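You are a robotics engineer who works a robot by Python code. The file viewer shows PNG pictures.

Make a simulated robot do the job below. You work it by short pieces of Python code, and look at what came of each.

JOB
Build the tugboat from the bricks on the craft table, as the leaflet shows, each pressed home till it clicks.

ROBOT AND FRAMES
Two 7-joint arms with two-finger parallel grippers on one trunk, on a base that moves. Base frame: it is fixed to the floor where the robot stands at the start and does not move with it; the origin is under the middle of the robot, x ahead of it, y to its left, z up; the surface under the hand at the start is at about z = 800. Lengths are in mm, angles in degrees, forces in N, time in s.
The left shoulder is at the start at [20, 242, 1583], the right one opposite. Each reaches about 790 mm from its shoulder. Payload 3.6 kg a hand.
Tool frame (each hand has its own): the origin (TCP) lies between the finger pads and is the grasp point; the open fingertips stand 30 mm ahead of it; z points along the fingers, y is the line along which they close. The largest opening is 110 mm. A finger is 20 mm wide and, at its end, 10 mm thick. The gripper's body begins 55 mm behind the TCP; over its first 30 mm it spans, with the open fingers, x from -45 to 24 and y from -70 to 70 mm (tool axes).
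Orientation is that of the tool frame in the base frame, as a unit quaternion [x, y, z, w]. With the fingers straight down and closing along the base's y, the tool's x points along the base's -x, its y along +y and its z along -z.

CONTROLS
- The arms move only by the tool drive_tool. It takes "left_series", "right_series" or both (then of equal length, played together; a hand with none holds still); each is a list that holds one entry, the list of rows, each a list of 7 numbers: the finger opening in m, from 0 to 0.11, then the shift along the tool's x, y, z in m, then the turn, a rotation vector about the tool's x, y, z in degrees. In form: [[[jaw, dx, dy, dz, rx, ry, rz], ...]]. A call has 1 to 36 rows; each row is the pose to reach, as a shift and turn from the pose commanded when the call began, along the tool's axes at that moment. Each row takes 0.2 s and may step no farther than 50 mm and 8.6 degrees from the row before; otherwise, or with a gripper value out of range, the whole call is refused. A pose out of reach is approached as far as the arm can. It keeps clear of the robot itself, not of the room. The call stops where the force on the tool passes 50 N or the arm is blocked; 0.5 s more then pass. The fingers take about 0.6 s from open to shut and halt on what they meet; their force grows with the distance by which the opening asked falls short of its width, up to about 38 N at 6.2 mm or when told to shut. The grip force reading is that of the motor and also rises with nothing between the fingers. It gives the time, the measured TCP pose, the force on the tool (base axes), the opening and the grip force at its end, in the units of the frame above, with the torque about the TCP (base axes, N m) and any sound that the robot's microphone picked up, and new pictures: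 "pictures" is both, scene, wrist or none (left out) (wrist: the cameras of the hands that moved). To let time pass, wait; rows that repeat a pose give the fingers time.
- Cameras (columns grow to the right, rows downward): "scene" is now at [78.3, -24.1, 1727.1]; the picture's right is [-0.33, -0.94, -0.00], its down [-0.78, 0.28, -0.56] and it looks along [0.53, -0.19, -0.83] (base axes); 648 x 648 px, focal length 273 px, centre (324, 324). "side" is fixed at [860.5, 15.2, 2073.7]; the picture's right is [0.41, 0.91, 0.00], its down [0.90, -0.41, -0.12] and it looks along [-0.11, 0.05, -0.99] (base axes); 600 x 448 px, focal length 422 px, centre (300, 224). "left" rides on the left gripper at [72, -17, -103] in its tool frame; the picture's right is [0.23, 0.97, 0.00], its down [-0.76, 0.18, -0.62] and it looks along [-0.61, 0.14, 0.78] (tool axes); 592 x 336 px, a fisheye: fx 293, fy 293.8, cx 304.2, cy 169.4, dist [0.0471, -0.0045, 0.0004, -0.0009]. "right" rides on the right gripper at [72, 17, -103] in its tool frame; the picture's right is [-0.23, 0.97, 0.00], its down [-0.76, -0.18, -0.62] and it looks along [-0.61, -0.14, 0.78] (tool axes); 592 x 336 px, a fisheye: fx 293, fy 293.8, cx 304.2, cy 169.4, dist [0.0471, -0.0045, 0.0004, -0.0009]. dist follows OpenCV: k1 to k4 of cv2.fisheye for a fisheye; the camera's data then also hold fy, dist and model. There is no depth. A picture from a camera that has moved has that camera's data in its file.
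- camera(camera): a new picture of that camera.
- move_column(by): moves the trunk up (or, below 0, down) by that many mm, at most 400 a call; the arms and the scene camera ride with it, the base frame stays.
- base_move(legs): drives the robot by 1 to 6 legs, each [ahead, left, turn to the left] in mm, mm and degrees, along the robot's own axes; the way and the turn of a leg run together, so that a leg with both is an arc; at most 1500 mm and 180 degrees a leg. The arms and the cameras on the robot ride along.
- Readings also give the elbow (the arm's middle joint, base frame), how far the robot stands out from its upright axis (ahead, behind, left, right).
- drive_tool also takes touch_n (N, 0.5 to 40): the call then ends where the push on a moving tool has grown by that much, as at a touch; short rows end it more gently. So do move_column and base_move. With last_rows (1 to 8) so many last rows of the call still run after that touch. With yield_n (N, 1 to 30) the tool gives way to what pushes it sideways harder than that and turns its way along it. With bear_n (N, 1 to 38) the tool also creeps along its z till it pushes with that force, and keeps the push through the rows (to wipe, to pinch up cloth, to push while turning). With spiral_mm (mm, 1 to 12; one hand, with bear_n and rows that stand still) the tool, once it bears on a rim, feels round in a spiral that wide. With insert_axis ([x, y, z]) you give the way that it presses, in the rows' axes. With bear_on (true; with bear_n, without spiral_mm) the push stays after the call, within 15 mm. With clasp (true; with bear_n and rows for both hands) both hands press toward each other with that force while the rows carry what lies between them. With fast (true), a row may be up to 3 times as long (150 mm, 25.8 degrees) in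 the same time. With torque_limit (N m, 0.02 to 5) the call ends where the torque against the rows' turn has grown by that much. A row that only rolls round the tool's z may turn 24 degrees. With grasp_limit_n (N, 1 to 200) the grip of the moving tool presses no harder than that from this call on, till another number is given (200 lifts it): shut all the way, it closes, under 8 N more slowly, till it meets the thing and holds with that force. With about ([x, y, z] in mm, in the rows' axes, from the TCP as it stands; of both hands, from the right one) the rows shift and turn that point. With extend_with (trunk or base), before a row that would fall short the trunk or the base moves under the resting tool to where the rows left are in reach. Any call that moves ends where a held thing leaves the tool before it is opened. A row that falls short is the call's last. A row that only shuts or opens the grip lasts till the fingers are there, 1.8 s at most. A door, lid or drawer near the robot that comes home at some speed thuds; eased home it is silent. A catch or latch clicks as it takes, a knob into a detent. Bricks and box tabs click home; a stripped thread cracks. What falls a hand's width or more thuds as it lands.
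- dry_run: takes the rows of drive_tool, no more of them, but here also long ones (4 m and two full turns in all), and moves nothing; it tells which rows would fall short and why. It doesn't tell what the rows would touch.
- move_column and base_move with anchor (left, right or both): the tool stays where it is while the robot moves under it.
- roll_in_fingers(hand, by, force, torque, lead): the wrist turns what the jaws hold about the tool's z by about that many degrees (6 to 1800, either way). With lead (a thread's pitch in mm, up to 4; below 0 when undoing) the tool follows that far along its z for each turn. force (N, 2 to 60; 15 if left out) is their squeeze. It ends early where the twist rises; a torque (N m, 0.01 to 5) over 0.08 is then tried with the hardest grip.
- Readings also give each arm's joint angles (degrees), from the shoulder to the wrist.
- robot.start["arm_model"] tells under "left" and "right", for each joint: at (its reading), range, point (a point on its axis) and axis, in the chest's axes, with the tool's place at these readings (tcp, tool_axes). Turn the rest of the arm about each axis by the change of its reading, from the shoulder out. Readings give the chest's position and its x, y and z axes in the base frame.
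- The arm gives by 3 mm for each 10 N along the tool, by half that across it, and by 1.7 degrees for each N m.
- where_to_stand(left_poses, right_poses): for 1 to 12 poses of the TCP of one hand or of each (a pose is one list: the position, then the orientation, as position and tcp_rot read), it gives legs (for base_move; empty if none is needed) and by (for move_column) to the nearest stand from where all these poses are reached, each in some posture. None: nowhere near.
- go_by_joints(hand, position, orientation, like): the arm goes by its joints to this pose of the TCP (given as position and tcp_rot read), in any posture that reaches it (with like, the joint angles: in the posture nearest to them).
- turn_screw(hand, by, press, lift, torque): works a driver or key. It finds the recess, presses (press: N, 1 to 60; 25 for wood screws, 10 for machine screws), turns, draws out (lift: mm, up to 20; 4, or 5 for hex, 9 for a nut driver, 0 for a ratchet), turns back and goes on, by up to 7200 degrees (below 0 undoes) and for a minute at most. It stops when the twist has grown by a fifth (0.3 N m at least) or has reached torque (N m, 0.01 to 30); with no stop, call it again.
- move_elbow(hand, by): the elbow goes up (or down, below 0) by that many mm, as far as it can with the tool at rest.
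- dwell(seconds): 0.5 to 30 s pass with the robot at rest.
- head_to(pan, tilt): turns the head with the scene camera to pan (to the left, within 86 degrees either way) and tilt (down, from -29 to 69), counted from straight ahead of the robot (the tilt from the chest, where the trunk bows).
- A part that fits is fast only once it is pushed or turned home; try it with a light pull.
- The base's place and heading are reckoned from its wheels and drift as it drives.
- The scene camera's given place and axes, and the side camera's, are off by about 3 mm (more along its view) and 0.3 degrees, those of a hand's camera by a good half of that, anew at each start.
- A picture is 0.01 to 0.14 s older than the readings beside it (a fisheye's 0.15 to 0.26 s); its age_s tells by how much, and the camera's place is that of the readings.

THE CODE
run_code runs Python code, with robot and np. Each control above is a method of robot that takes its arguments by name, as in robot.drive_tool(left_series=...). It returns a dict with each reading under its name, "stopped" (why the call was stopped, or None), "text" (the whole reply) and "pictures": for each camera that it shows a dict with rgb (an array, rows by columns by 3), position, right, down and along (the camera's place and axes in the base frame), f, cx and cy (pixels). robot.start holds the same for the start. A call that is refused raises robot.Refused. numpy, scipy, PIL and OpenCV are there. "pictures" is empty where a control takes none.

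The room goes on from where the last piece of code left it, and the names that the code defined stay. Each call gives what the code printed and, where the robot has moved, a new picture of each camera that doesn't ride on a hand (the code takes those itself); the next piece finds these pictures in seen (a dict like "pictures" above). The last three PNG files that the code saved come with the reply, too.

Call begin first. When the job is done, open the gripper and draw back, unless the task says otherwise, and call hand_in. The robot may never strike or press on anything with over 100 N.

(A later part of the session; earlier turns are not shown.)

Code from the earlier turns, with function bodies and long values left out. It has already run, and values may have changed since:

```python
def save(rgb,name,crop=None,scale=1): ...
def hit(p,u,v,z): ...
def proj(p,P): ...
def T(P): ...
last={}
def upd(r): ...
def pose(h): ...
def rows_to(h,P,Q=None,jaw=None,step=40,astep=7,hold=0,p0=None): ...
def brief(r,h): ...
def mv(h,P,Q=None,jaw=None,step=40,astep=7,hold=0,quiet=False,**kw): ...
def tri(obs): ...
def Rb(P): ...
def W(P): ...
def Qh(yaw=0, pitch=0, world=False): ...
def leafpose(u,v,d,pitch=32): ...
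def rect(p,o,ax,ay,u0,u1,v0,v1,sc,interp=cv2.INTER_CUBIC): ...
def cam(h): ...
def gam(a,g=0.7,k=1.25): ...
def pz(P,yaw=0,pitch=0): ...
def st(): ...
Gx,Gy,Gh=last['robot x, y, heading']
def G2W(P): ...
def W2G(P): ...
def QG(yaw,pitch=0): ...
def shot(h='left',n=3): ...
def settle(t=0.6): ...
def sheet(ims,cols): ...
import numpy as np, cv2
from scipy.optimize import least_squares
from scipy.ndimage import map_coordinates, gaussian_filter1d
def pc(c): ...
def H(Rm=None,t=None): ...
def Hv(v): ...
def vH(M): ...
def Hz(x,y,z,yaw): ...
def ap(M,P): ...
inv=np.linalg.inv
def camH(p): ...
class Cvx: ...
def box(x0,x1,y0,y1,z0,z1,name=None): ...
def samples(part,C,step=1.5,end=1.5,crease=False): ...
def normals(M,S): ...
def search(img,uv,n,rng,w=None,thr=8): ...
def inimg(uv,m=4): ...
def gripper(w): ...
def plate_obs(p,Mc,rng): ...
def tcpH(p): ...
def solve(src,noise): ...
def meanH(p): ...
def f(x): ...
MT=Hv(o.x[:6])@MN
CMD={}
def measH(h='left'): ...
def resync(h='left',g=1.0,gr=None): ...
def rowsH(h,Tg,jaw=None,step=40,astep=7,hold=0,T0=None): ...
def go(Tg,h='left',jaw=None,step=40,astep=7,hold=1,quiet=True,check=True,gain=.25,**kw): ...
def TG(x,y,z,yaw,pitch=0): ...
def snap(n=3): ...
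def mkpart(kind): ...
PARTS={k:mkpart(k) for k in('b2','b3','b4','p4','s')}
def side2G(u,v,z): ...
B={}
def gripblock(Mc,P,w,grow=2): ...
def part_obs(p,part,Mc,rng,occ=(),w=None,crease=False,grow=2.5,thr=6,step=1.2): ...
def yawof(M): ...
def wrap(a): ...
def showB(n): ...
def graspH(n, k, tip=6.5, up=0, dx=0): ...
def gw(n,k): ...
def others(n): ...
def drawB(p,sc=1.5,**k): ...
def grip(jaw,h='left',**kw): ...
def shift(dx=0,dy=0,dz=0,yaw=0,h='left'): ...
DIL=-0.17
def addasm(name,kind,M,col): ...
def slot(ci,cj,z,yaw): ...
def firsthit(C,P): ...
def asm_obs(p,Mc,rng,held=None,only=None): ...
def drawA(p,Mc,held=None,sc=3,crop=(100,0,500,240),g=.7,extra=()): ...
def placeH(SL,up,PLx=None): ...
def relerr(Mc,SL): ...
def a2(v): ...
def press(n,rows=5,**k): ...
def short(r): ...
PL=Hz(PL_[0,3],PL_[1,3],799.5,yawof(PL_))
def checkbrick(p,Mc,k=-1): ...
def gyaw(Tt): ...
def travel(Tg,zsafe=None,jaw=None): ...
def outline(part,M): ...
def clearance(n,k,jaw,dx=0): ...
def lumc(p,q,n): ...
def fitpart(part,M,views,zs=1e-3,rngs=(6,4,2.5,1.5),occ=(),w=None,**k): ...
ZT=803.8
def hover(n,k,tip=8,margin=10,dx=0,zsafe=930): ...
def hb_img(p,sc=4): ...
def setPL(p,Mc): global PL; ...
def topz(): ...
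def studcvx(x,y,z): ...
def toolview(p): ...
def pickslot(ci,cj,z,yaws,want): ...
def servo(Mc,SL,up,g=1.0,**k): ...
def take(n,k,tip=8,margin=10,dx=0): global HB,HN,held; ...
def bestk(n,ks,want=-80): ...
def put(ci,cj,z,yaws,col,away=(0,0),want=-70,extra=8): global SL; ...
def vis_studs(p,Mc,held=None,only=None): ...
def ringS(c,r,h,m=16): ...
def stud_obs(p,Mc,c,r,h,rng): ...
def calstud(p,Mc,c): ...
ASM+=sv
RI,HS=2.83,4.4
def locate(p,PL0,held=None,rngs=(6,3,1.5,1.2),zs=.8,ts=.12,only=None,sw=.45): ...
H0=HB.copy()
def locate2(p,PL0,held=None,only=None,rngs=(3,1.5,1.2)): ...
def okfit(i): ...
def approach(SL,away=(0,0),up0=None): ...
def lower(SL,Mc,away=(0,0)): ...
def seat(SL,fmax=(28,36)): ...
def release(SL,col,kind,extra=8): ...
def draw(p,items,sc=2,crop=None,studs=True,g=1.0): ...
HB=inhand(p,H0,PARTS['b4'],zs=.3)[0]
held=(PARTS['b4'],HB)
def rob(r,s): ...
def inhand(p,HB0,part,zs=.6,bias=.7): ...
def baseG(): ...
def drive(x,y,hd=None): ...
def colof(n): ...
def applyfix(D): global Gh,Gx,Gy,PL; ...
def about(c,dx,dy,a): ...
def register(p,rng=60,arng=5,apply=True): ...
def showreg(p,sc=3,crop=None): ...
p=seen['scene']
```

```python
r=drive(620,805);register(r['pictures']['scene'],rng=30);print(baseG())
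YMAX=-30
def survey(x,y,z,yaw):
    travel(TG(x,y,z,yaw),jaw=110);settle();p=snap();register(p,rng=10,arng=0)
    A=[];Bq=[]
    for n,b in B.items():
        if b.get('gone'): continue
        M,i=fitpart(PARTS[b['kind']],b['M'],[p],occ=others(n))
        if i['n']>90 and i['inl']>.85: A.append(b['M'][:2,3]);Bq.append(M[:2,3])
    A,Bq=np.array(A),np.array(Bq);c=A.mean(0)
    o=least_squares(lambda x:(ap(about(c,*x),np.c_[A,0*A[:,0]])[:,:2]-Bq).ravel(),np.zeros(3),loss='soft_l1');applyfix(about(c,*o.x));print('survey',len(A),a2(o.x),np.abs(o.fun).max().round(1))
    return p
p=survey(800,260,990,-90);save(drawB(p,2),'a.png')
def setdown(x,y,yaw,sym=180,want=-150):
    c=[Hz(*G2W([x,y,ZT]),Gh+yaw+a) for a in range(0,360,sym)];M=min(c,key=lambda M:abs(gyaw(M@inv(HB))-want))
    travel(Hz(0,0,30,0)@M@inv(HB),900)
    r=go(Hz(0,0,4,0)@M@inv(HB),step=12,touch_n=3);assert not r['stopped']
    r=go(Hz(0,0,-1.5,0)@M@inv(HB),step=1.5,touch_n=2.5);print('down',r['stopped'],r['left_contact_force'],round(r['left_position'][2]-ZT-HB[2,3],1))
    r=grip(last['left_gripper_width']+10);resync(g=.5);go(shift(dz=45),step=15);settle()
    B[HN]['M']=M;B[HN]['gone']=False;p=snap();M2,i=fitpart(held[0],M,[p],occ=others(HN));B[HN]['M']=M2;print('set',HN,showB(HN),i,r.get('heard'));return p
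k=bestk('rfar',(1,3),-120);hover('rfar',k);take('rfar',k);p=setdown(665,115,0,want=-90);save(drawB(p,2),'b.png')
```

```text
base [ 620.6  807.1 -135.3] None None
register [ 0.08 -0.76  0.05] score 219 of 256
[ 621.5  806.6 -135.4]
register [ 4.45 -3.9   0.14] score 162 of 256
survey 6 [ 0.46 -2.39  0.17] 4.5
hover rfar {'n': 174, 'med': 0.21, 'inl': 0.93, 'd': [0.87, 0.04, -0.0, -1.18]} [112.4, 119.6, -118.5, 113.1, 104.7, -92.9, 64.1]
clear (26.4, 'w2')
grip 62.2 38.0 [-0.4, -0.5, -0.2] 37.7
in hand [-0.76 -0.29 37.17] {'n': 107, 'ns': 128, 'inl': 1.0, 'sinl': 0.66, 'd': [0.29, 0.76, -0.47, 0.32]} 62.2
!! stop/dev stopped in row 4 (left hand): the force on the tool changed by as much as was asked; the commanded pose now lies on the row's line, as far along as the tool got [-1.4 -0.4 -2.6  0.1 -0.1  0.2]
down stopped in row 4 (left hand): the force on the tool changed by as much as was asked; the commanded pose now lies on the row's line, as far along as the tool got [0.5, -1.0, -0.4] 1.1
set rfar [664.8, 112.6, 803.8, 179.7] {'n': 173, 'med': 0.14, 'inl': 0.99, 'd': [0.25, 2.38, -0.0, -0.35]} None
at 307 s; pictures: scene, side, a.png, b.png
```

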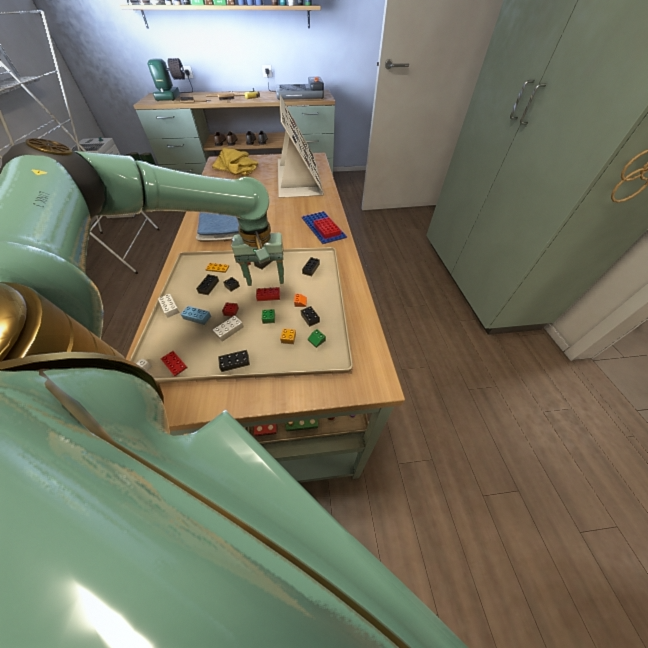

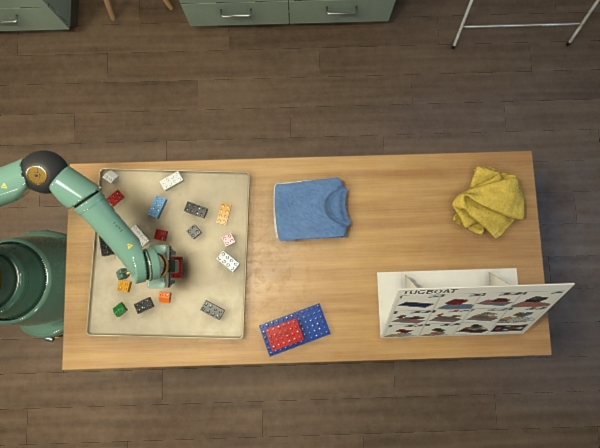

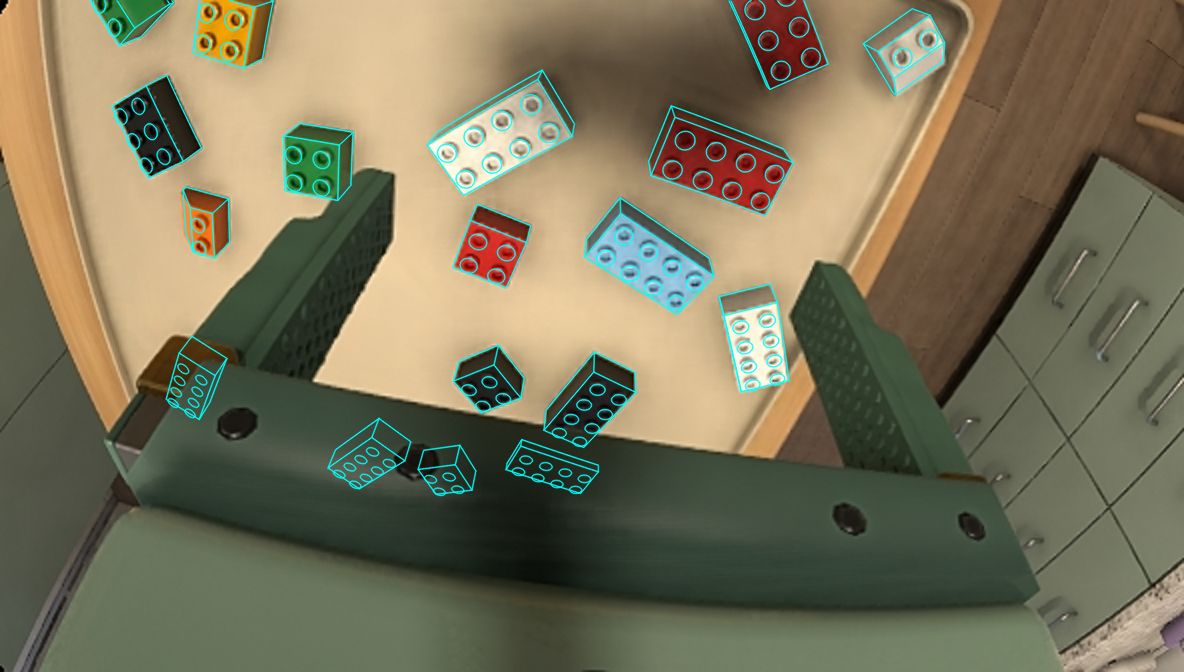

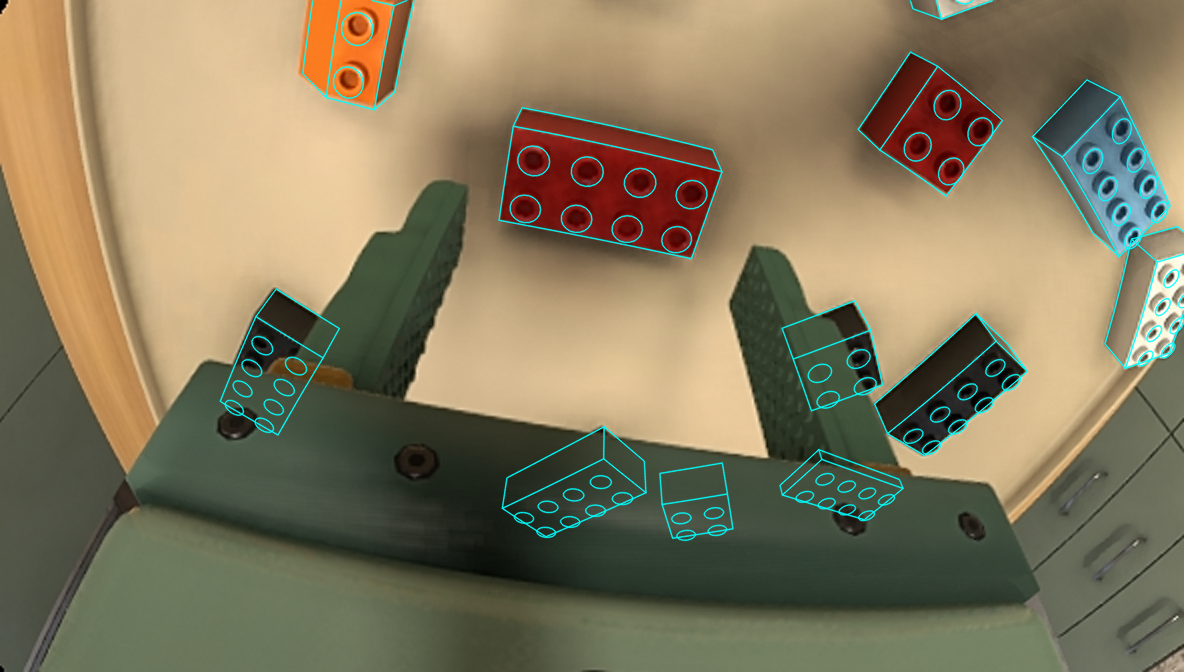

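```python
k=bestk('blue',(1,3),-120);hover('blue',k);take('blue',k,margin=9);p=setdown(632,333,0,want=-90);save(drawB(p,2),'a.png')
k=bestk('wfar',(0,2),-120);p=hover('wfar',k,tip=10);save(drawB(p,2),'b.png');take('wfar',k,tip=10,margin=9);p=setdown(622,50,0,want=-180);save(drawB(p,2),'c.png')
```

```text
hover blue {'n': 173, 'med': 0.17, 'inl': 0.92, 'd': [0.74, -0.05, -0.0, -0.65]} [112.7, 105.7, -122.1, 98.5, 108.7, -86.6, 42.9]
clear (8.8, 'wfar')
grip 62.4 38.0 [-0.7, -0.4, 1.3] 38.9
in hand [ 0.43 -0.29 38.32] {'n': 109, 'ns': 128, 'inl': 1.0, 'sinl': 0.75, 'd': [0.29, -0.43, -1.62, -0.14]} 62.4
!! stop/dev stopped in row 5 (left hand): the force on the tool changed by as much as was asked; the commanded pose now lies on the row's line, as far along as the tool got [ 0.2 -1.3 -1.5 -0.2 -0.1 -0.1]
down stopped in row 5 (left hand): the force on the tool changed by as much as was asked; the commanded pose now lies on the row's line, as far along as the tool got [0.2, 0.3, 1.7] -0.0
set blue [631.7, 331.4, 803.8, -179.7] {'n': 169, 'med': 0.21, 'inl': 0.99, 'd': [0.32, 1.64, 0.0, 0.29]} None
hover wfar {'n': 164, 'med': 0.13, 'inl': 0.99, 'd': [-0.4, -1.25, -0.0, -0.73]} [115.4, 105.6, -123.0, 79.9, 113.6, -86.9, 77.5]
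clear (6.7, 'rim')
grip 30.4 38.1 [0.1, 0.0, -0.6] 39.7
in hand [-0.48 -0.29 38.75] {'n': 88, 'ns': 127, 'inl': 1.0, 'sinl': 0.72, 'd': [0.48, -0.29, -0.05, 0.07]} 30.4
!! stop/dev stopped in row 5 (left hand): the force on the tool changed by as much as was asked; the commanded pose now lies on the row's line, as far along as the tool got [-0.6 -0.  -2.6 -0.2  0.2 -0. ]
down stopped in row 5 (left hand): the force on the tool changed by as much as was asked; the commanded pose now lies on the row's line, as far along as the tool got [0.0, 0.0, 0.7] 1.1
set wfar [621.5, 49.7, 803.8, 179.9] {'n': 161, 'med': 0.15, 'inl': 0.98, 'd': [0.51, 0.32, 0.0, -0.06]} None
at 347 s; pictures: scene, side, a.png, b.png, c.png
```

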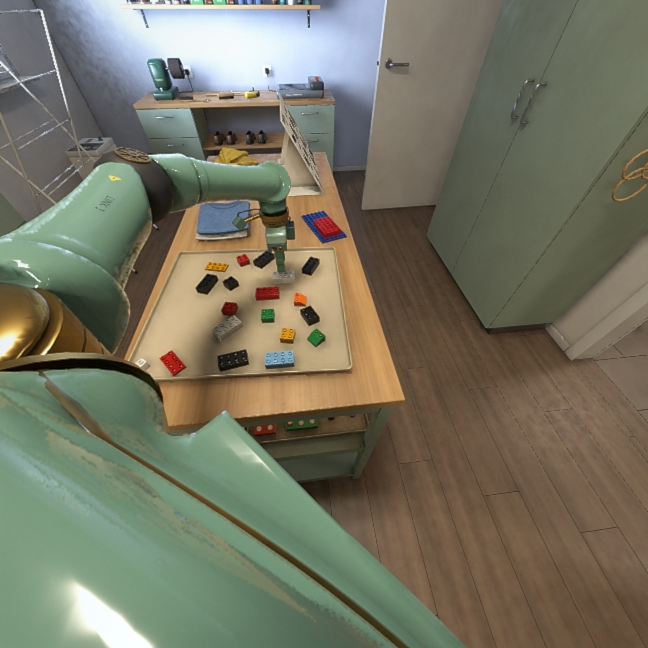

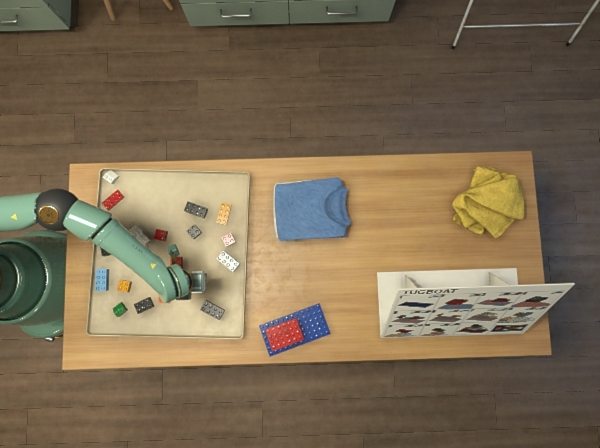

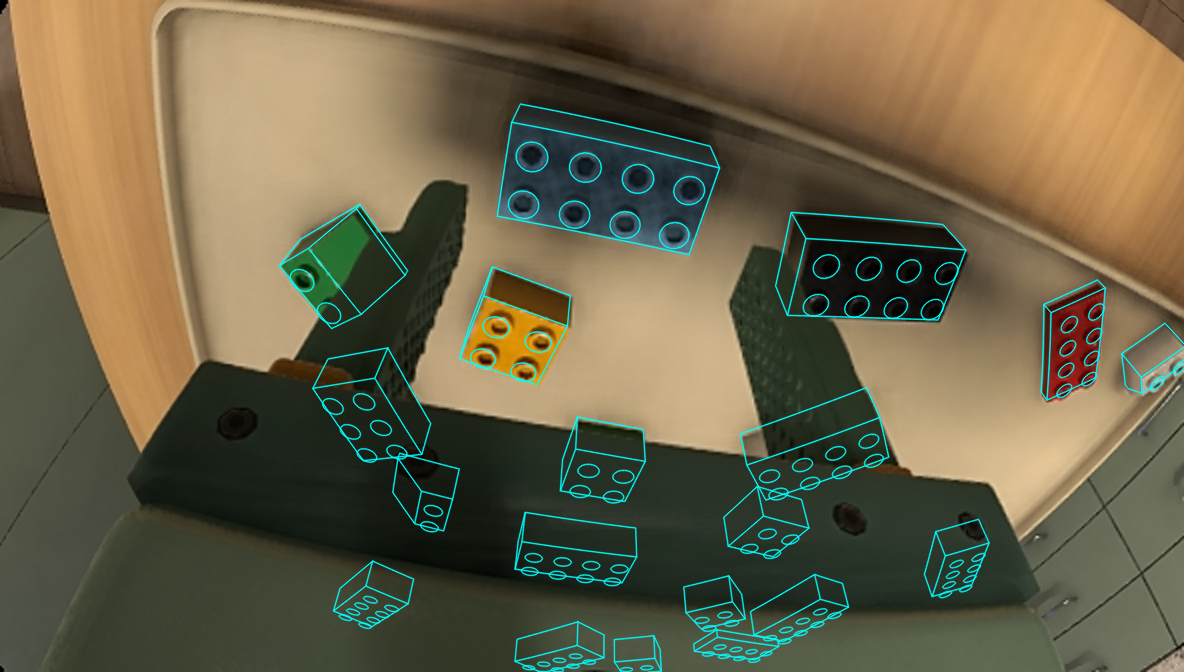

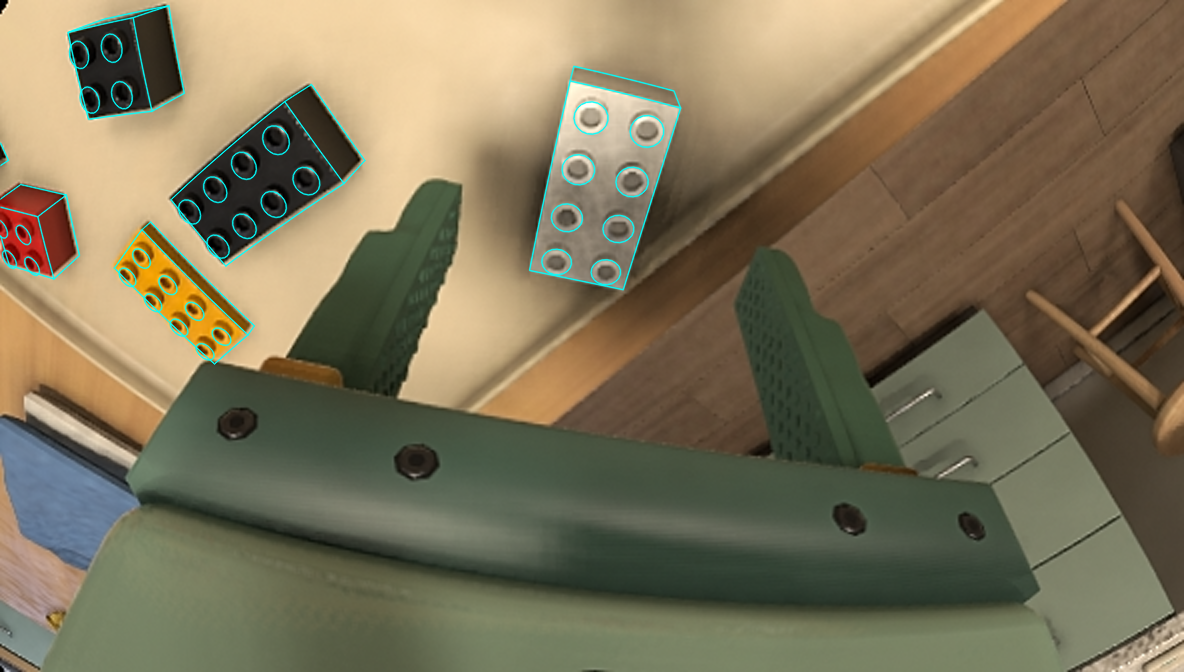

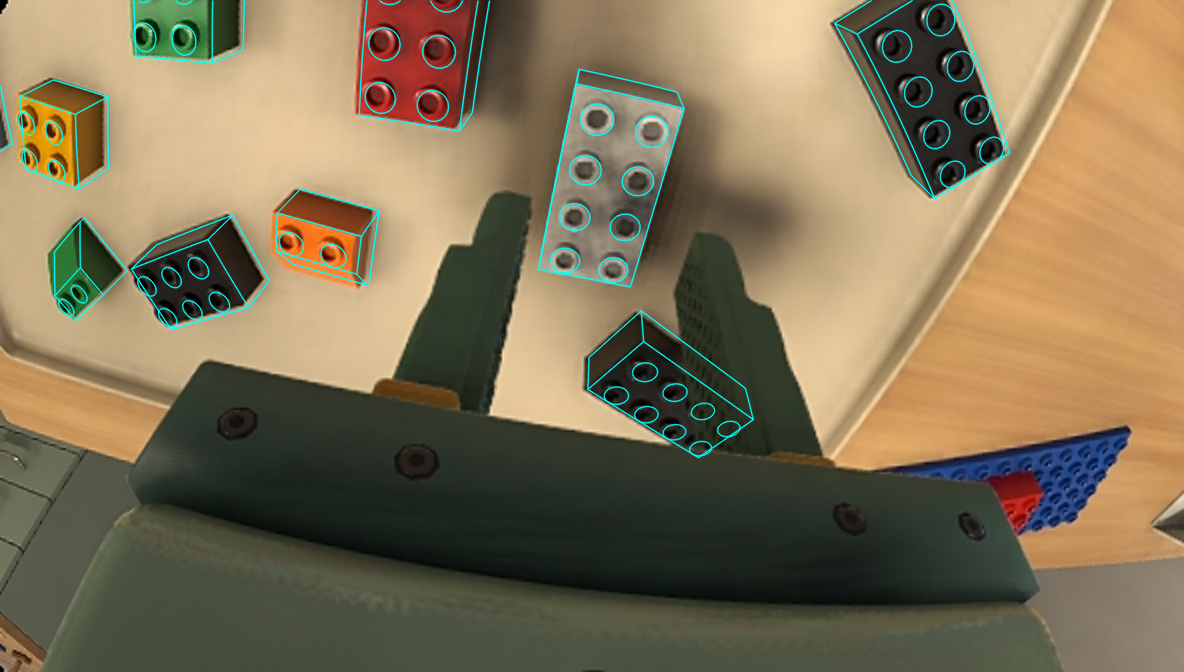

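```python
k=bestk('rplate',(0,2),-120);p=hover('rplate',k,tip=2);print(gyaw(CMD['left']));p=take('rplate',k,tip=2.2,margin=10);save(hb_img(p),'a.png')
p=setdown(515,108,90,want=-90);save(drawB(p,2),'b.png')
k=bestk('wslope',(0,2),-120);p=hover('wslope',k,tip=10);save(drawB(p,5,crop=(200,0,420,200)),'c.png');print(showB('wslope'),clearance('wslope',k,40))
```

```text
hover rplate {'n': 144, 'med': 0.12, 'inl': 0.96, 'd': [0.35, -0.77, -0.0, -0.14]} [109.6, 131.0, -120.7, 127.1, 97.6, -92.1, 115.0]
-48.71759461610378
clear (15.1, 'rim')
grip 31.0 37.5 [0.5, -0.3, -0.8] 31.6
in hand [-0.36 -0.31 31.08] {'n': 76, 'ns': 121, 'inl': 0.97, 'sinl': 0.66, 'd': [0.36, -0.31, -0.18, 0.1]} 31.0
!! stop/dev stopped in row 5 (left hand): the force on the tool changed by as much as was asked; the commanded pose now lies on the row's line, as far along as the tool got [ 0.5  0.7 -2.8 -0.1  0.1  0. ]
down stopped in row 5 (left hand): the force on the tool changed by as much as was asked; the commanded pose now lies on the row's line, as far along as the tool got [-0.7, 0.5, 2.1] 1.3
set rplate [514.7, 107.5, 803.8, -90.0] {'n': 144, 'med': 0.1, 'inl': 0.99, 'd': [0.47, -0.29, 0.0, 0.02]} None
hover wslope {'n': 95, 'med': 0.12, 'inl': 0.91, 'd': [-0.08, -2.38, 0.0, -1.03]} [108.7, 141.4, -112.5, 122.1, 103.8, -96.7, 113.2]
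[942.9, 316.4, 803.8, -36.2] (2.8, 'rim')
at 376 s; pictures: scene, side, a.png, b.png, c.png
```

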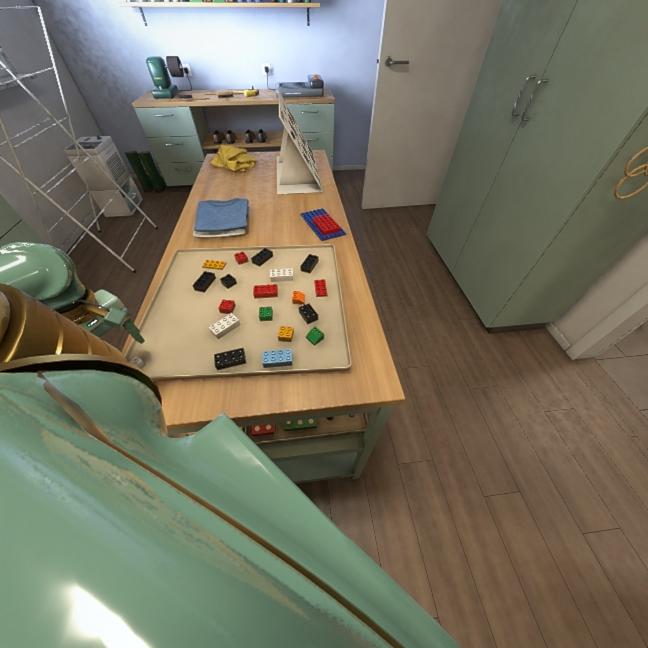

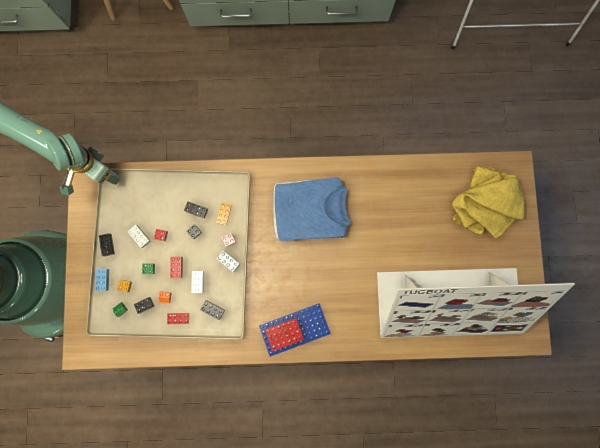

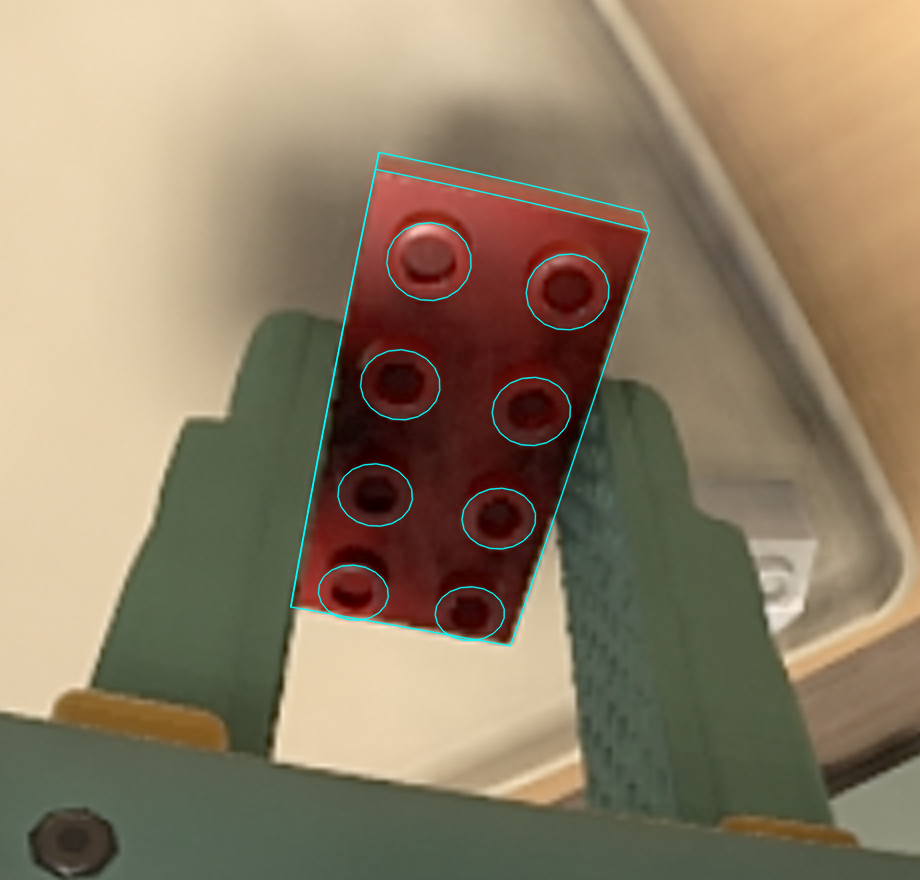

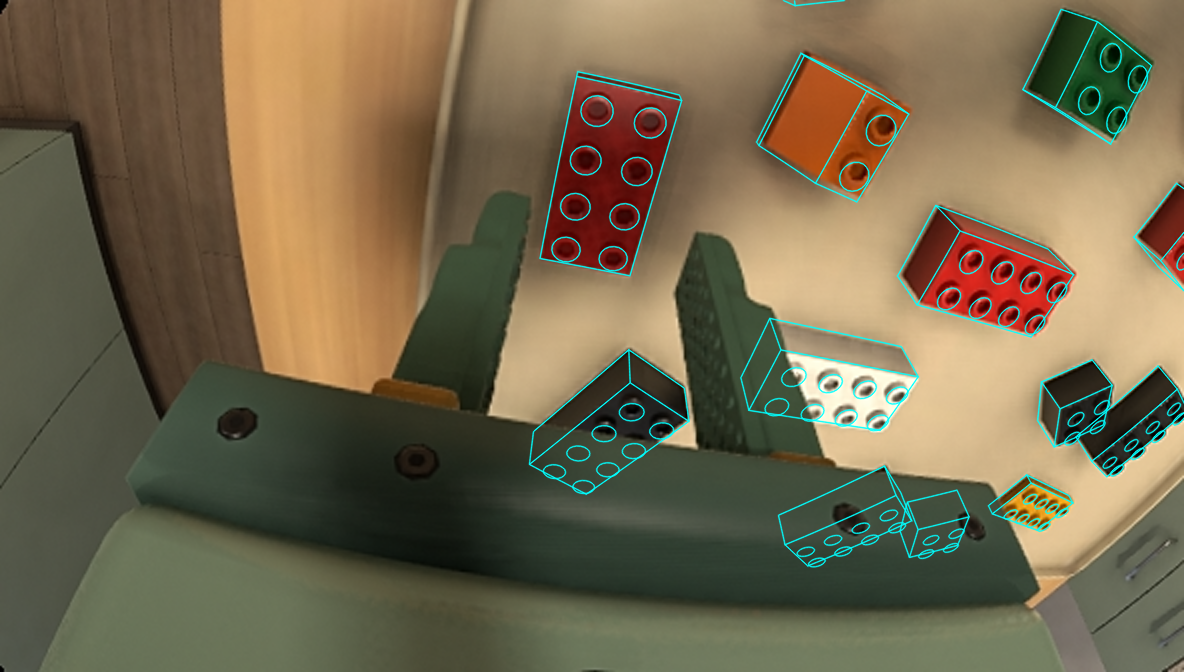

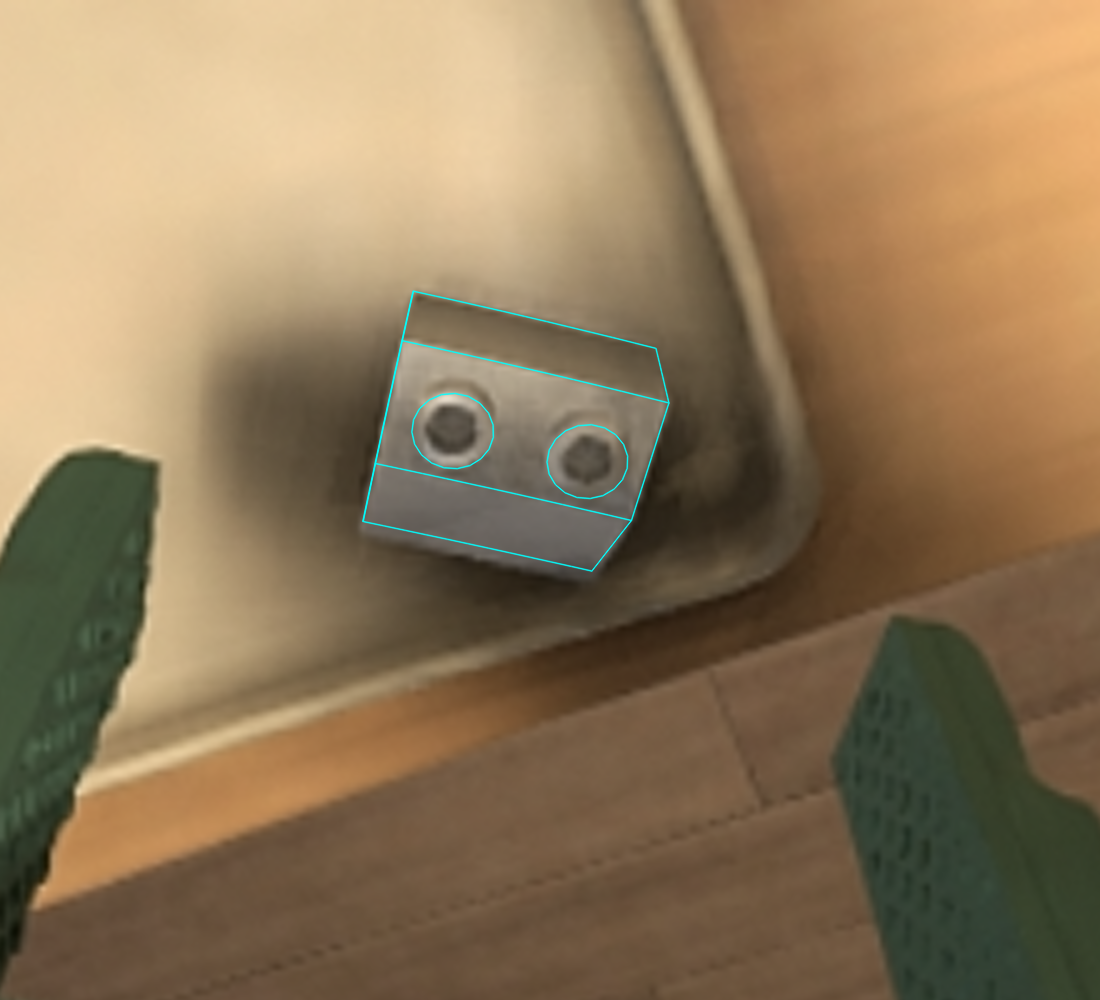

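```python
PARTS['s']['body']=Cvx([[x,y,z] for y in(-15.9,15.9) for x,z in((-15.9,0),(15.9,0),(15.9,6.4),(0,19.2),(-15.9,19.2))])
M,i=fitpart(PARTS['s'],B['wslope']['M'],[p]);print(i);B['wslope']['M']=M
p=take('wslope',k,tip=10.5,margin=8,dx=-3);save(hb_img(p),'a.png')
p=setdown(522,336,-90,sym=360);save(drawB(p,2),'b.png')
for n in('wslope','blue','wfar','rplate','rfar','knear','gslope','oslope'): print(n,showB(n),'across',clearance(n,0,42),'ends',clearance(n,1,gw(n,1)+10))
```

```text
{'n': 105, 'med': 0.12, 'inl': 1.0, 'd': [0.08, -0.04, 0.0, -0.16]}
clear (4.6, 'rim')
grip 30.4 37.9 [-0.5, 0.2, 0.1] 41.2
in hand [-1.73 -0.47 38.94] {'n': 62, 'ns': 25, 'inl': 1.0, 'sinl': 0.24, 'd': [-1.27, -0.47, 0.26, 0.0]} 30.4
!! stop/dev stopped in row 4 (left hand): the force on the tool changed by as much as was asked; the commanded pose now lies on the row's line, as far along as the tool got [ 0.7  0.3 -3.1 -0.  -0.2 -0. ]
down stopped in row 4 (left hand): the force on the tool changed by as much as was asked; the commanded pose now lies on the row's line, as far along as the tool got [0.1, -0.9, 2.1] 1.6
set wslope [521.7, 334.9, 803.8, -89.8] {'n': 120, 'med': 0.12, 'inl': 1.0, 'd': [1.1, -0.32, -0.0, 0.18]} None
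wslope [521.7, 334.9, 803.8, -89.8] across (21.5, 'rim') ends (1.6, 'rim')
blue [631.7, 331.4, 803.8, -179.7] across (1.1, 'rim') ends (20.6, 'rim')
wfar [621.5, 49.7, 803.8, 179.9] across (16.3, 'rfar') ends (17.7, 'knear')
rplate [514.7, 107.5, 803.8, -90.0] across (19.0, 'oslope') ends (26.8, 'knear')
rfar [664.8, 112.6, 803.8, 179.7] across (16.2, 'wfar') ends (27.7, 'oslope')
knear [538.6, 2.8, 804.2, -118.3] across (41.5, 'wfar') ends (19.9, 'wfar')
gslope [544.1, 277.8, 804.2, 37.8] across (10.7, 'wslope') ends (25.0, 'y2')
oslope [576.7, 145.0, 804.2, 173.0] across (8.4, 'k3') ends (14.2, 'rplate')
at 392 s; pictures: scene, side, a.png, b.png
```

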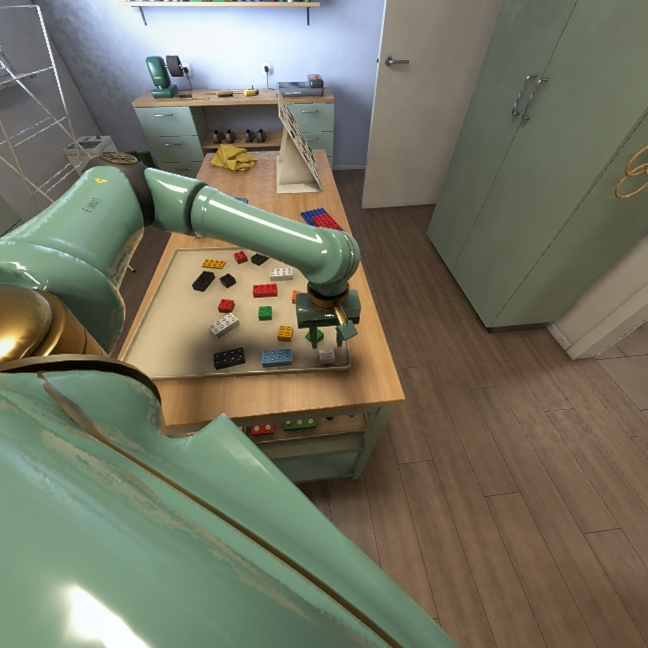

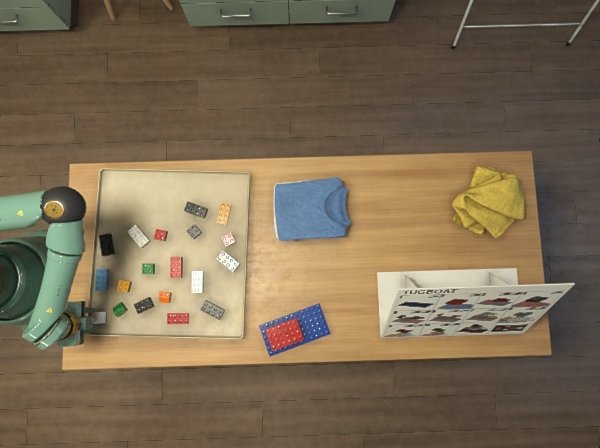

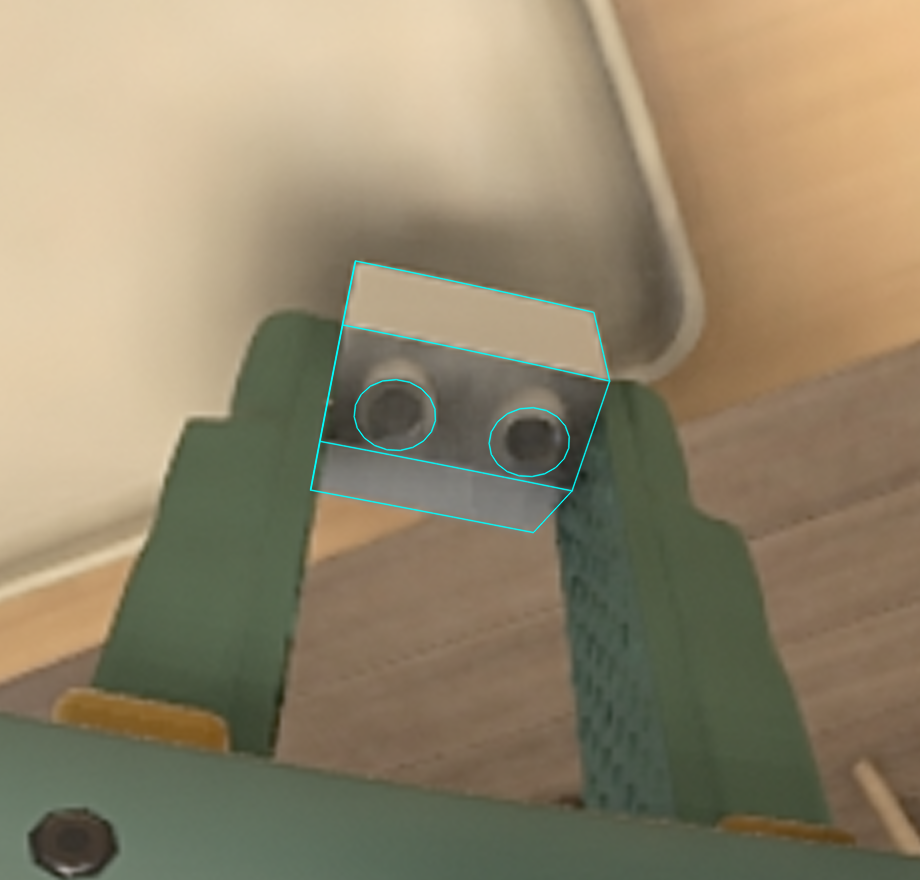

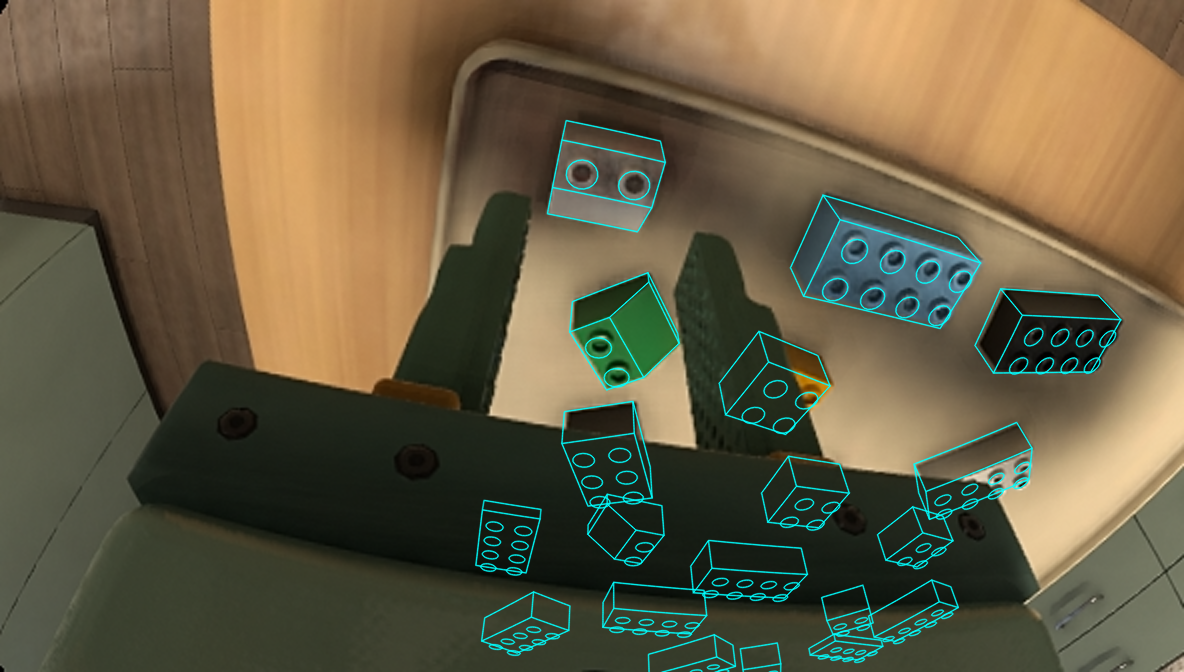

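```python
k=bestk('kfar',(0,2),-110);hover('kfar',k);take('kfar',k,margin=9)
B['kfar']['M']=Hz(*G2W([712,48,ZT]),Gh+90);print(clearance('kfar',0,41),clearance('kfar',1,74))
p=setdown(712,48,90,want=-90);save(drawB(p,2),'a.png')
travel(H(Qh(0),W([400,250,1000])),jaw=110)
r=drive(560,860,-50);r=drive(-10,860);r=drive(-10,300)
r=upd(robot.head_to(pan=30,tilt=55));p=r['pictures']['scene'];register(p);print(baseG());save(showreg(p,2),'b.png')
```

```text
hover kfar {'n': 166, 'med': 0.12, 'inl': 1.0, 'd': [-0.39, -1.7, 0.0, -0.22]} [84.1, 84.5, -95.0, 63.6, 122.4, -85.2, 28.1]
clear (11.7, 'k2')
grip 30.5 38.2 [-0.3, -0.1, -0.5] 37.6
in hand [-0.4  -0.32 36.92] {'n': 98, 'ns': 116, 'inl': 1.0, 'sinl': 0.71, 'd': [0.4, -0.32, -0.22, 0.23]} 30.5
(8.1, 'k2') (5.7, 'rfar')
!! stop/dev stopped in row 5 (left hand): the force on the tool changed by as much as was asked; the commanded pose now lies on the row's line, as far along as the tool got [-0.2 -1.5 -1.4  0.3  0.   0.2]
down stopped in row 5 (left hand): the force on the tool changed by as much as was asked; the commanded pose now lies on the row's line, as far along as the tool got [-0.1, 0.6, 1.3] -0.1
set kfar [711.0, 47.1, 803.8, -90.1] {'n': 166, 'med': 0.1, 'inl': 1.0, 'd': [0.94, -1.04, -0.0, -0.07]} None
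base [560.9 861.8 -51.4] None None
base [-15.7 859.2 -51.4] None None
base [ -7.3 291.7 -52.2] None None
register [15.42 -2.36 -1.82] score 173 of 256
[  2.7 276.1 -50.3]
at 431 s; pictures: scene, side, a.png, b.png
```

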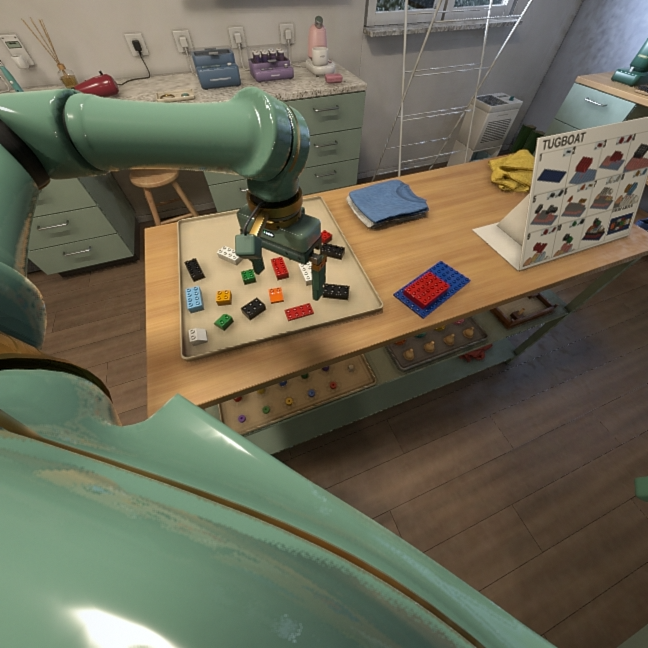

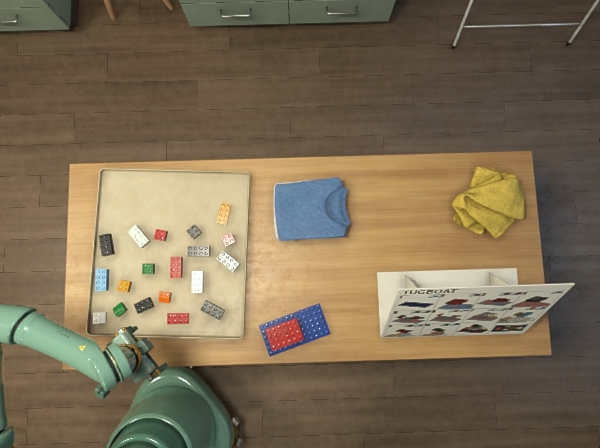

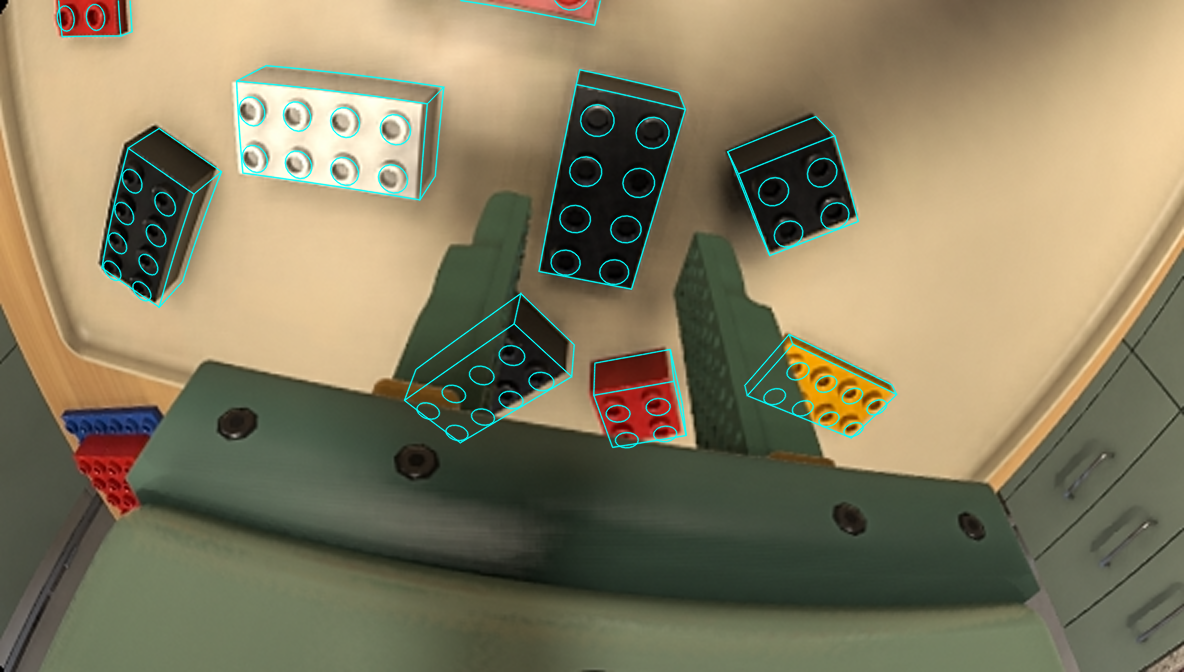

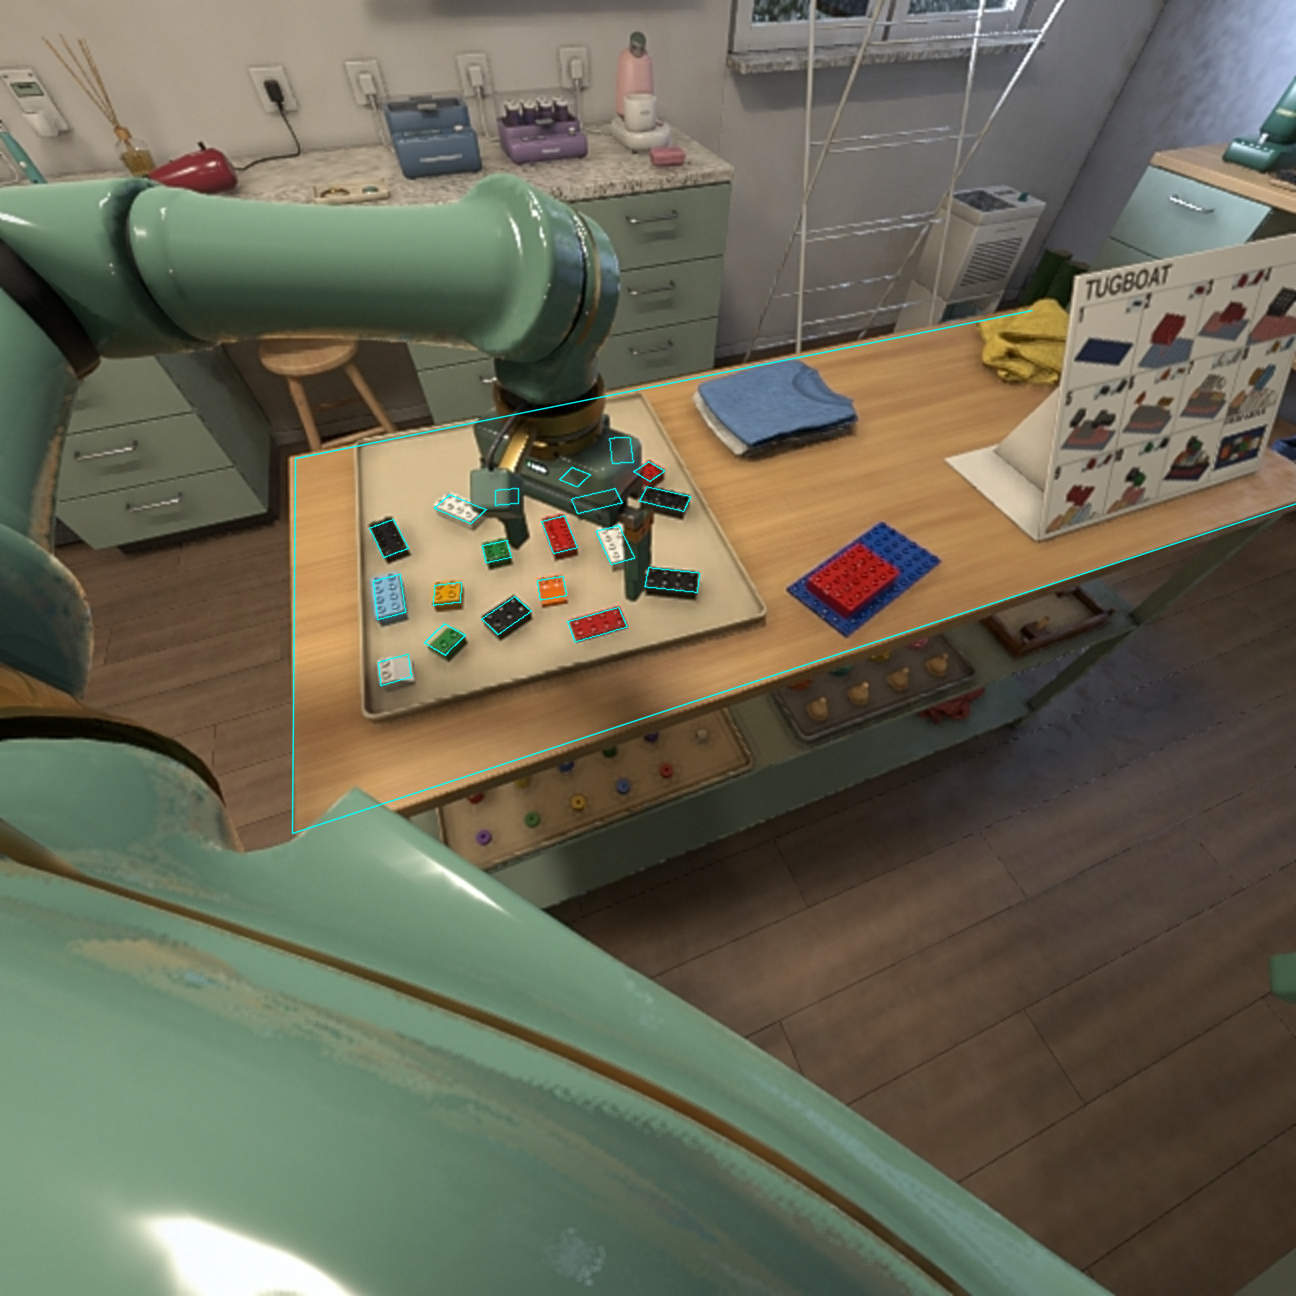

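```python
YMAX=75
r=drive(22,-40,-52);r=upd(robot.head_to(pan=35,tilt=55));register(r['pictures']['scene'],rng=30);print(baseG())
travel(TG(477,-190,950,-70));settle();p=snap()
Mc,i=locate2(p,PL,rngs=(14,8,4,2,1.2));print(i);assert okfit(i);setPL(p,Mc);print(W2G(PL[:3,3]),wrap(yawof(PL)-Gh));save(drawA(p,Mc),'a.png')
PLk=PL.copy();p=survey(600,120,1000,0);PL=PLk;save(drawB(p,2),'b.png');print(W2G(PL[:3,3]),baseG())
```

```text
base [ 23.9 -40.1 -51.7] None None
register [-1.48  0.21 -0.18] score 204 of 256
[ 23.  -42.5 -51.6]
{'n': 509, 'ns': 920, 'med': 0.08, 'inl': 1.0, 'sinl': 0.87, 'd': [4.54, -9.49, -0.41, -0.19, 0.14, -0.11], 'sd': [0.34, 0.54, 0.27, 0.04], 'sq': 0.77}
[ 469.3 -245.3  799.5] -70.87735766327287
register [8.56 5.68 0.2 ] score 152 of 256
survey 9 [ 0.4  -1.58 -0.36] 1.6
[ 476.5 -237.8  799.5] [ 29.6 -36.3 -51.4]
at 443 s; pictures: scene, side, a.png, b.png
```

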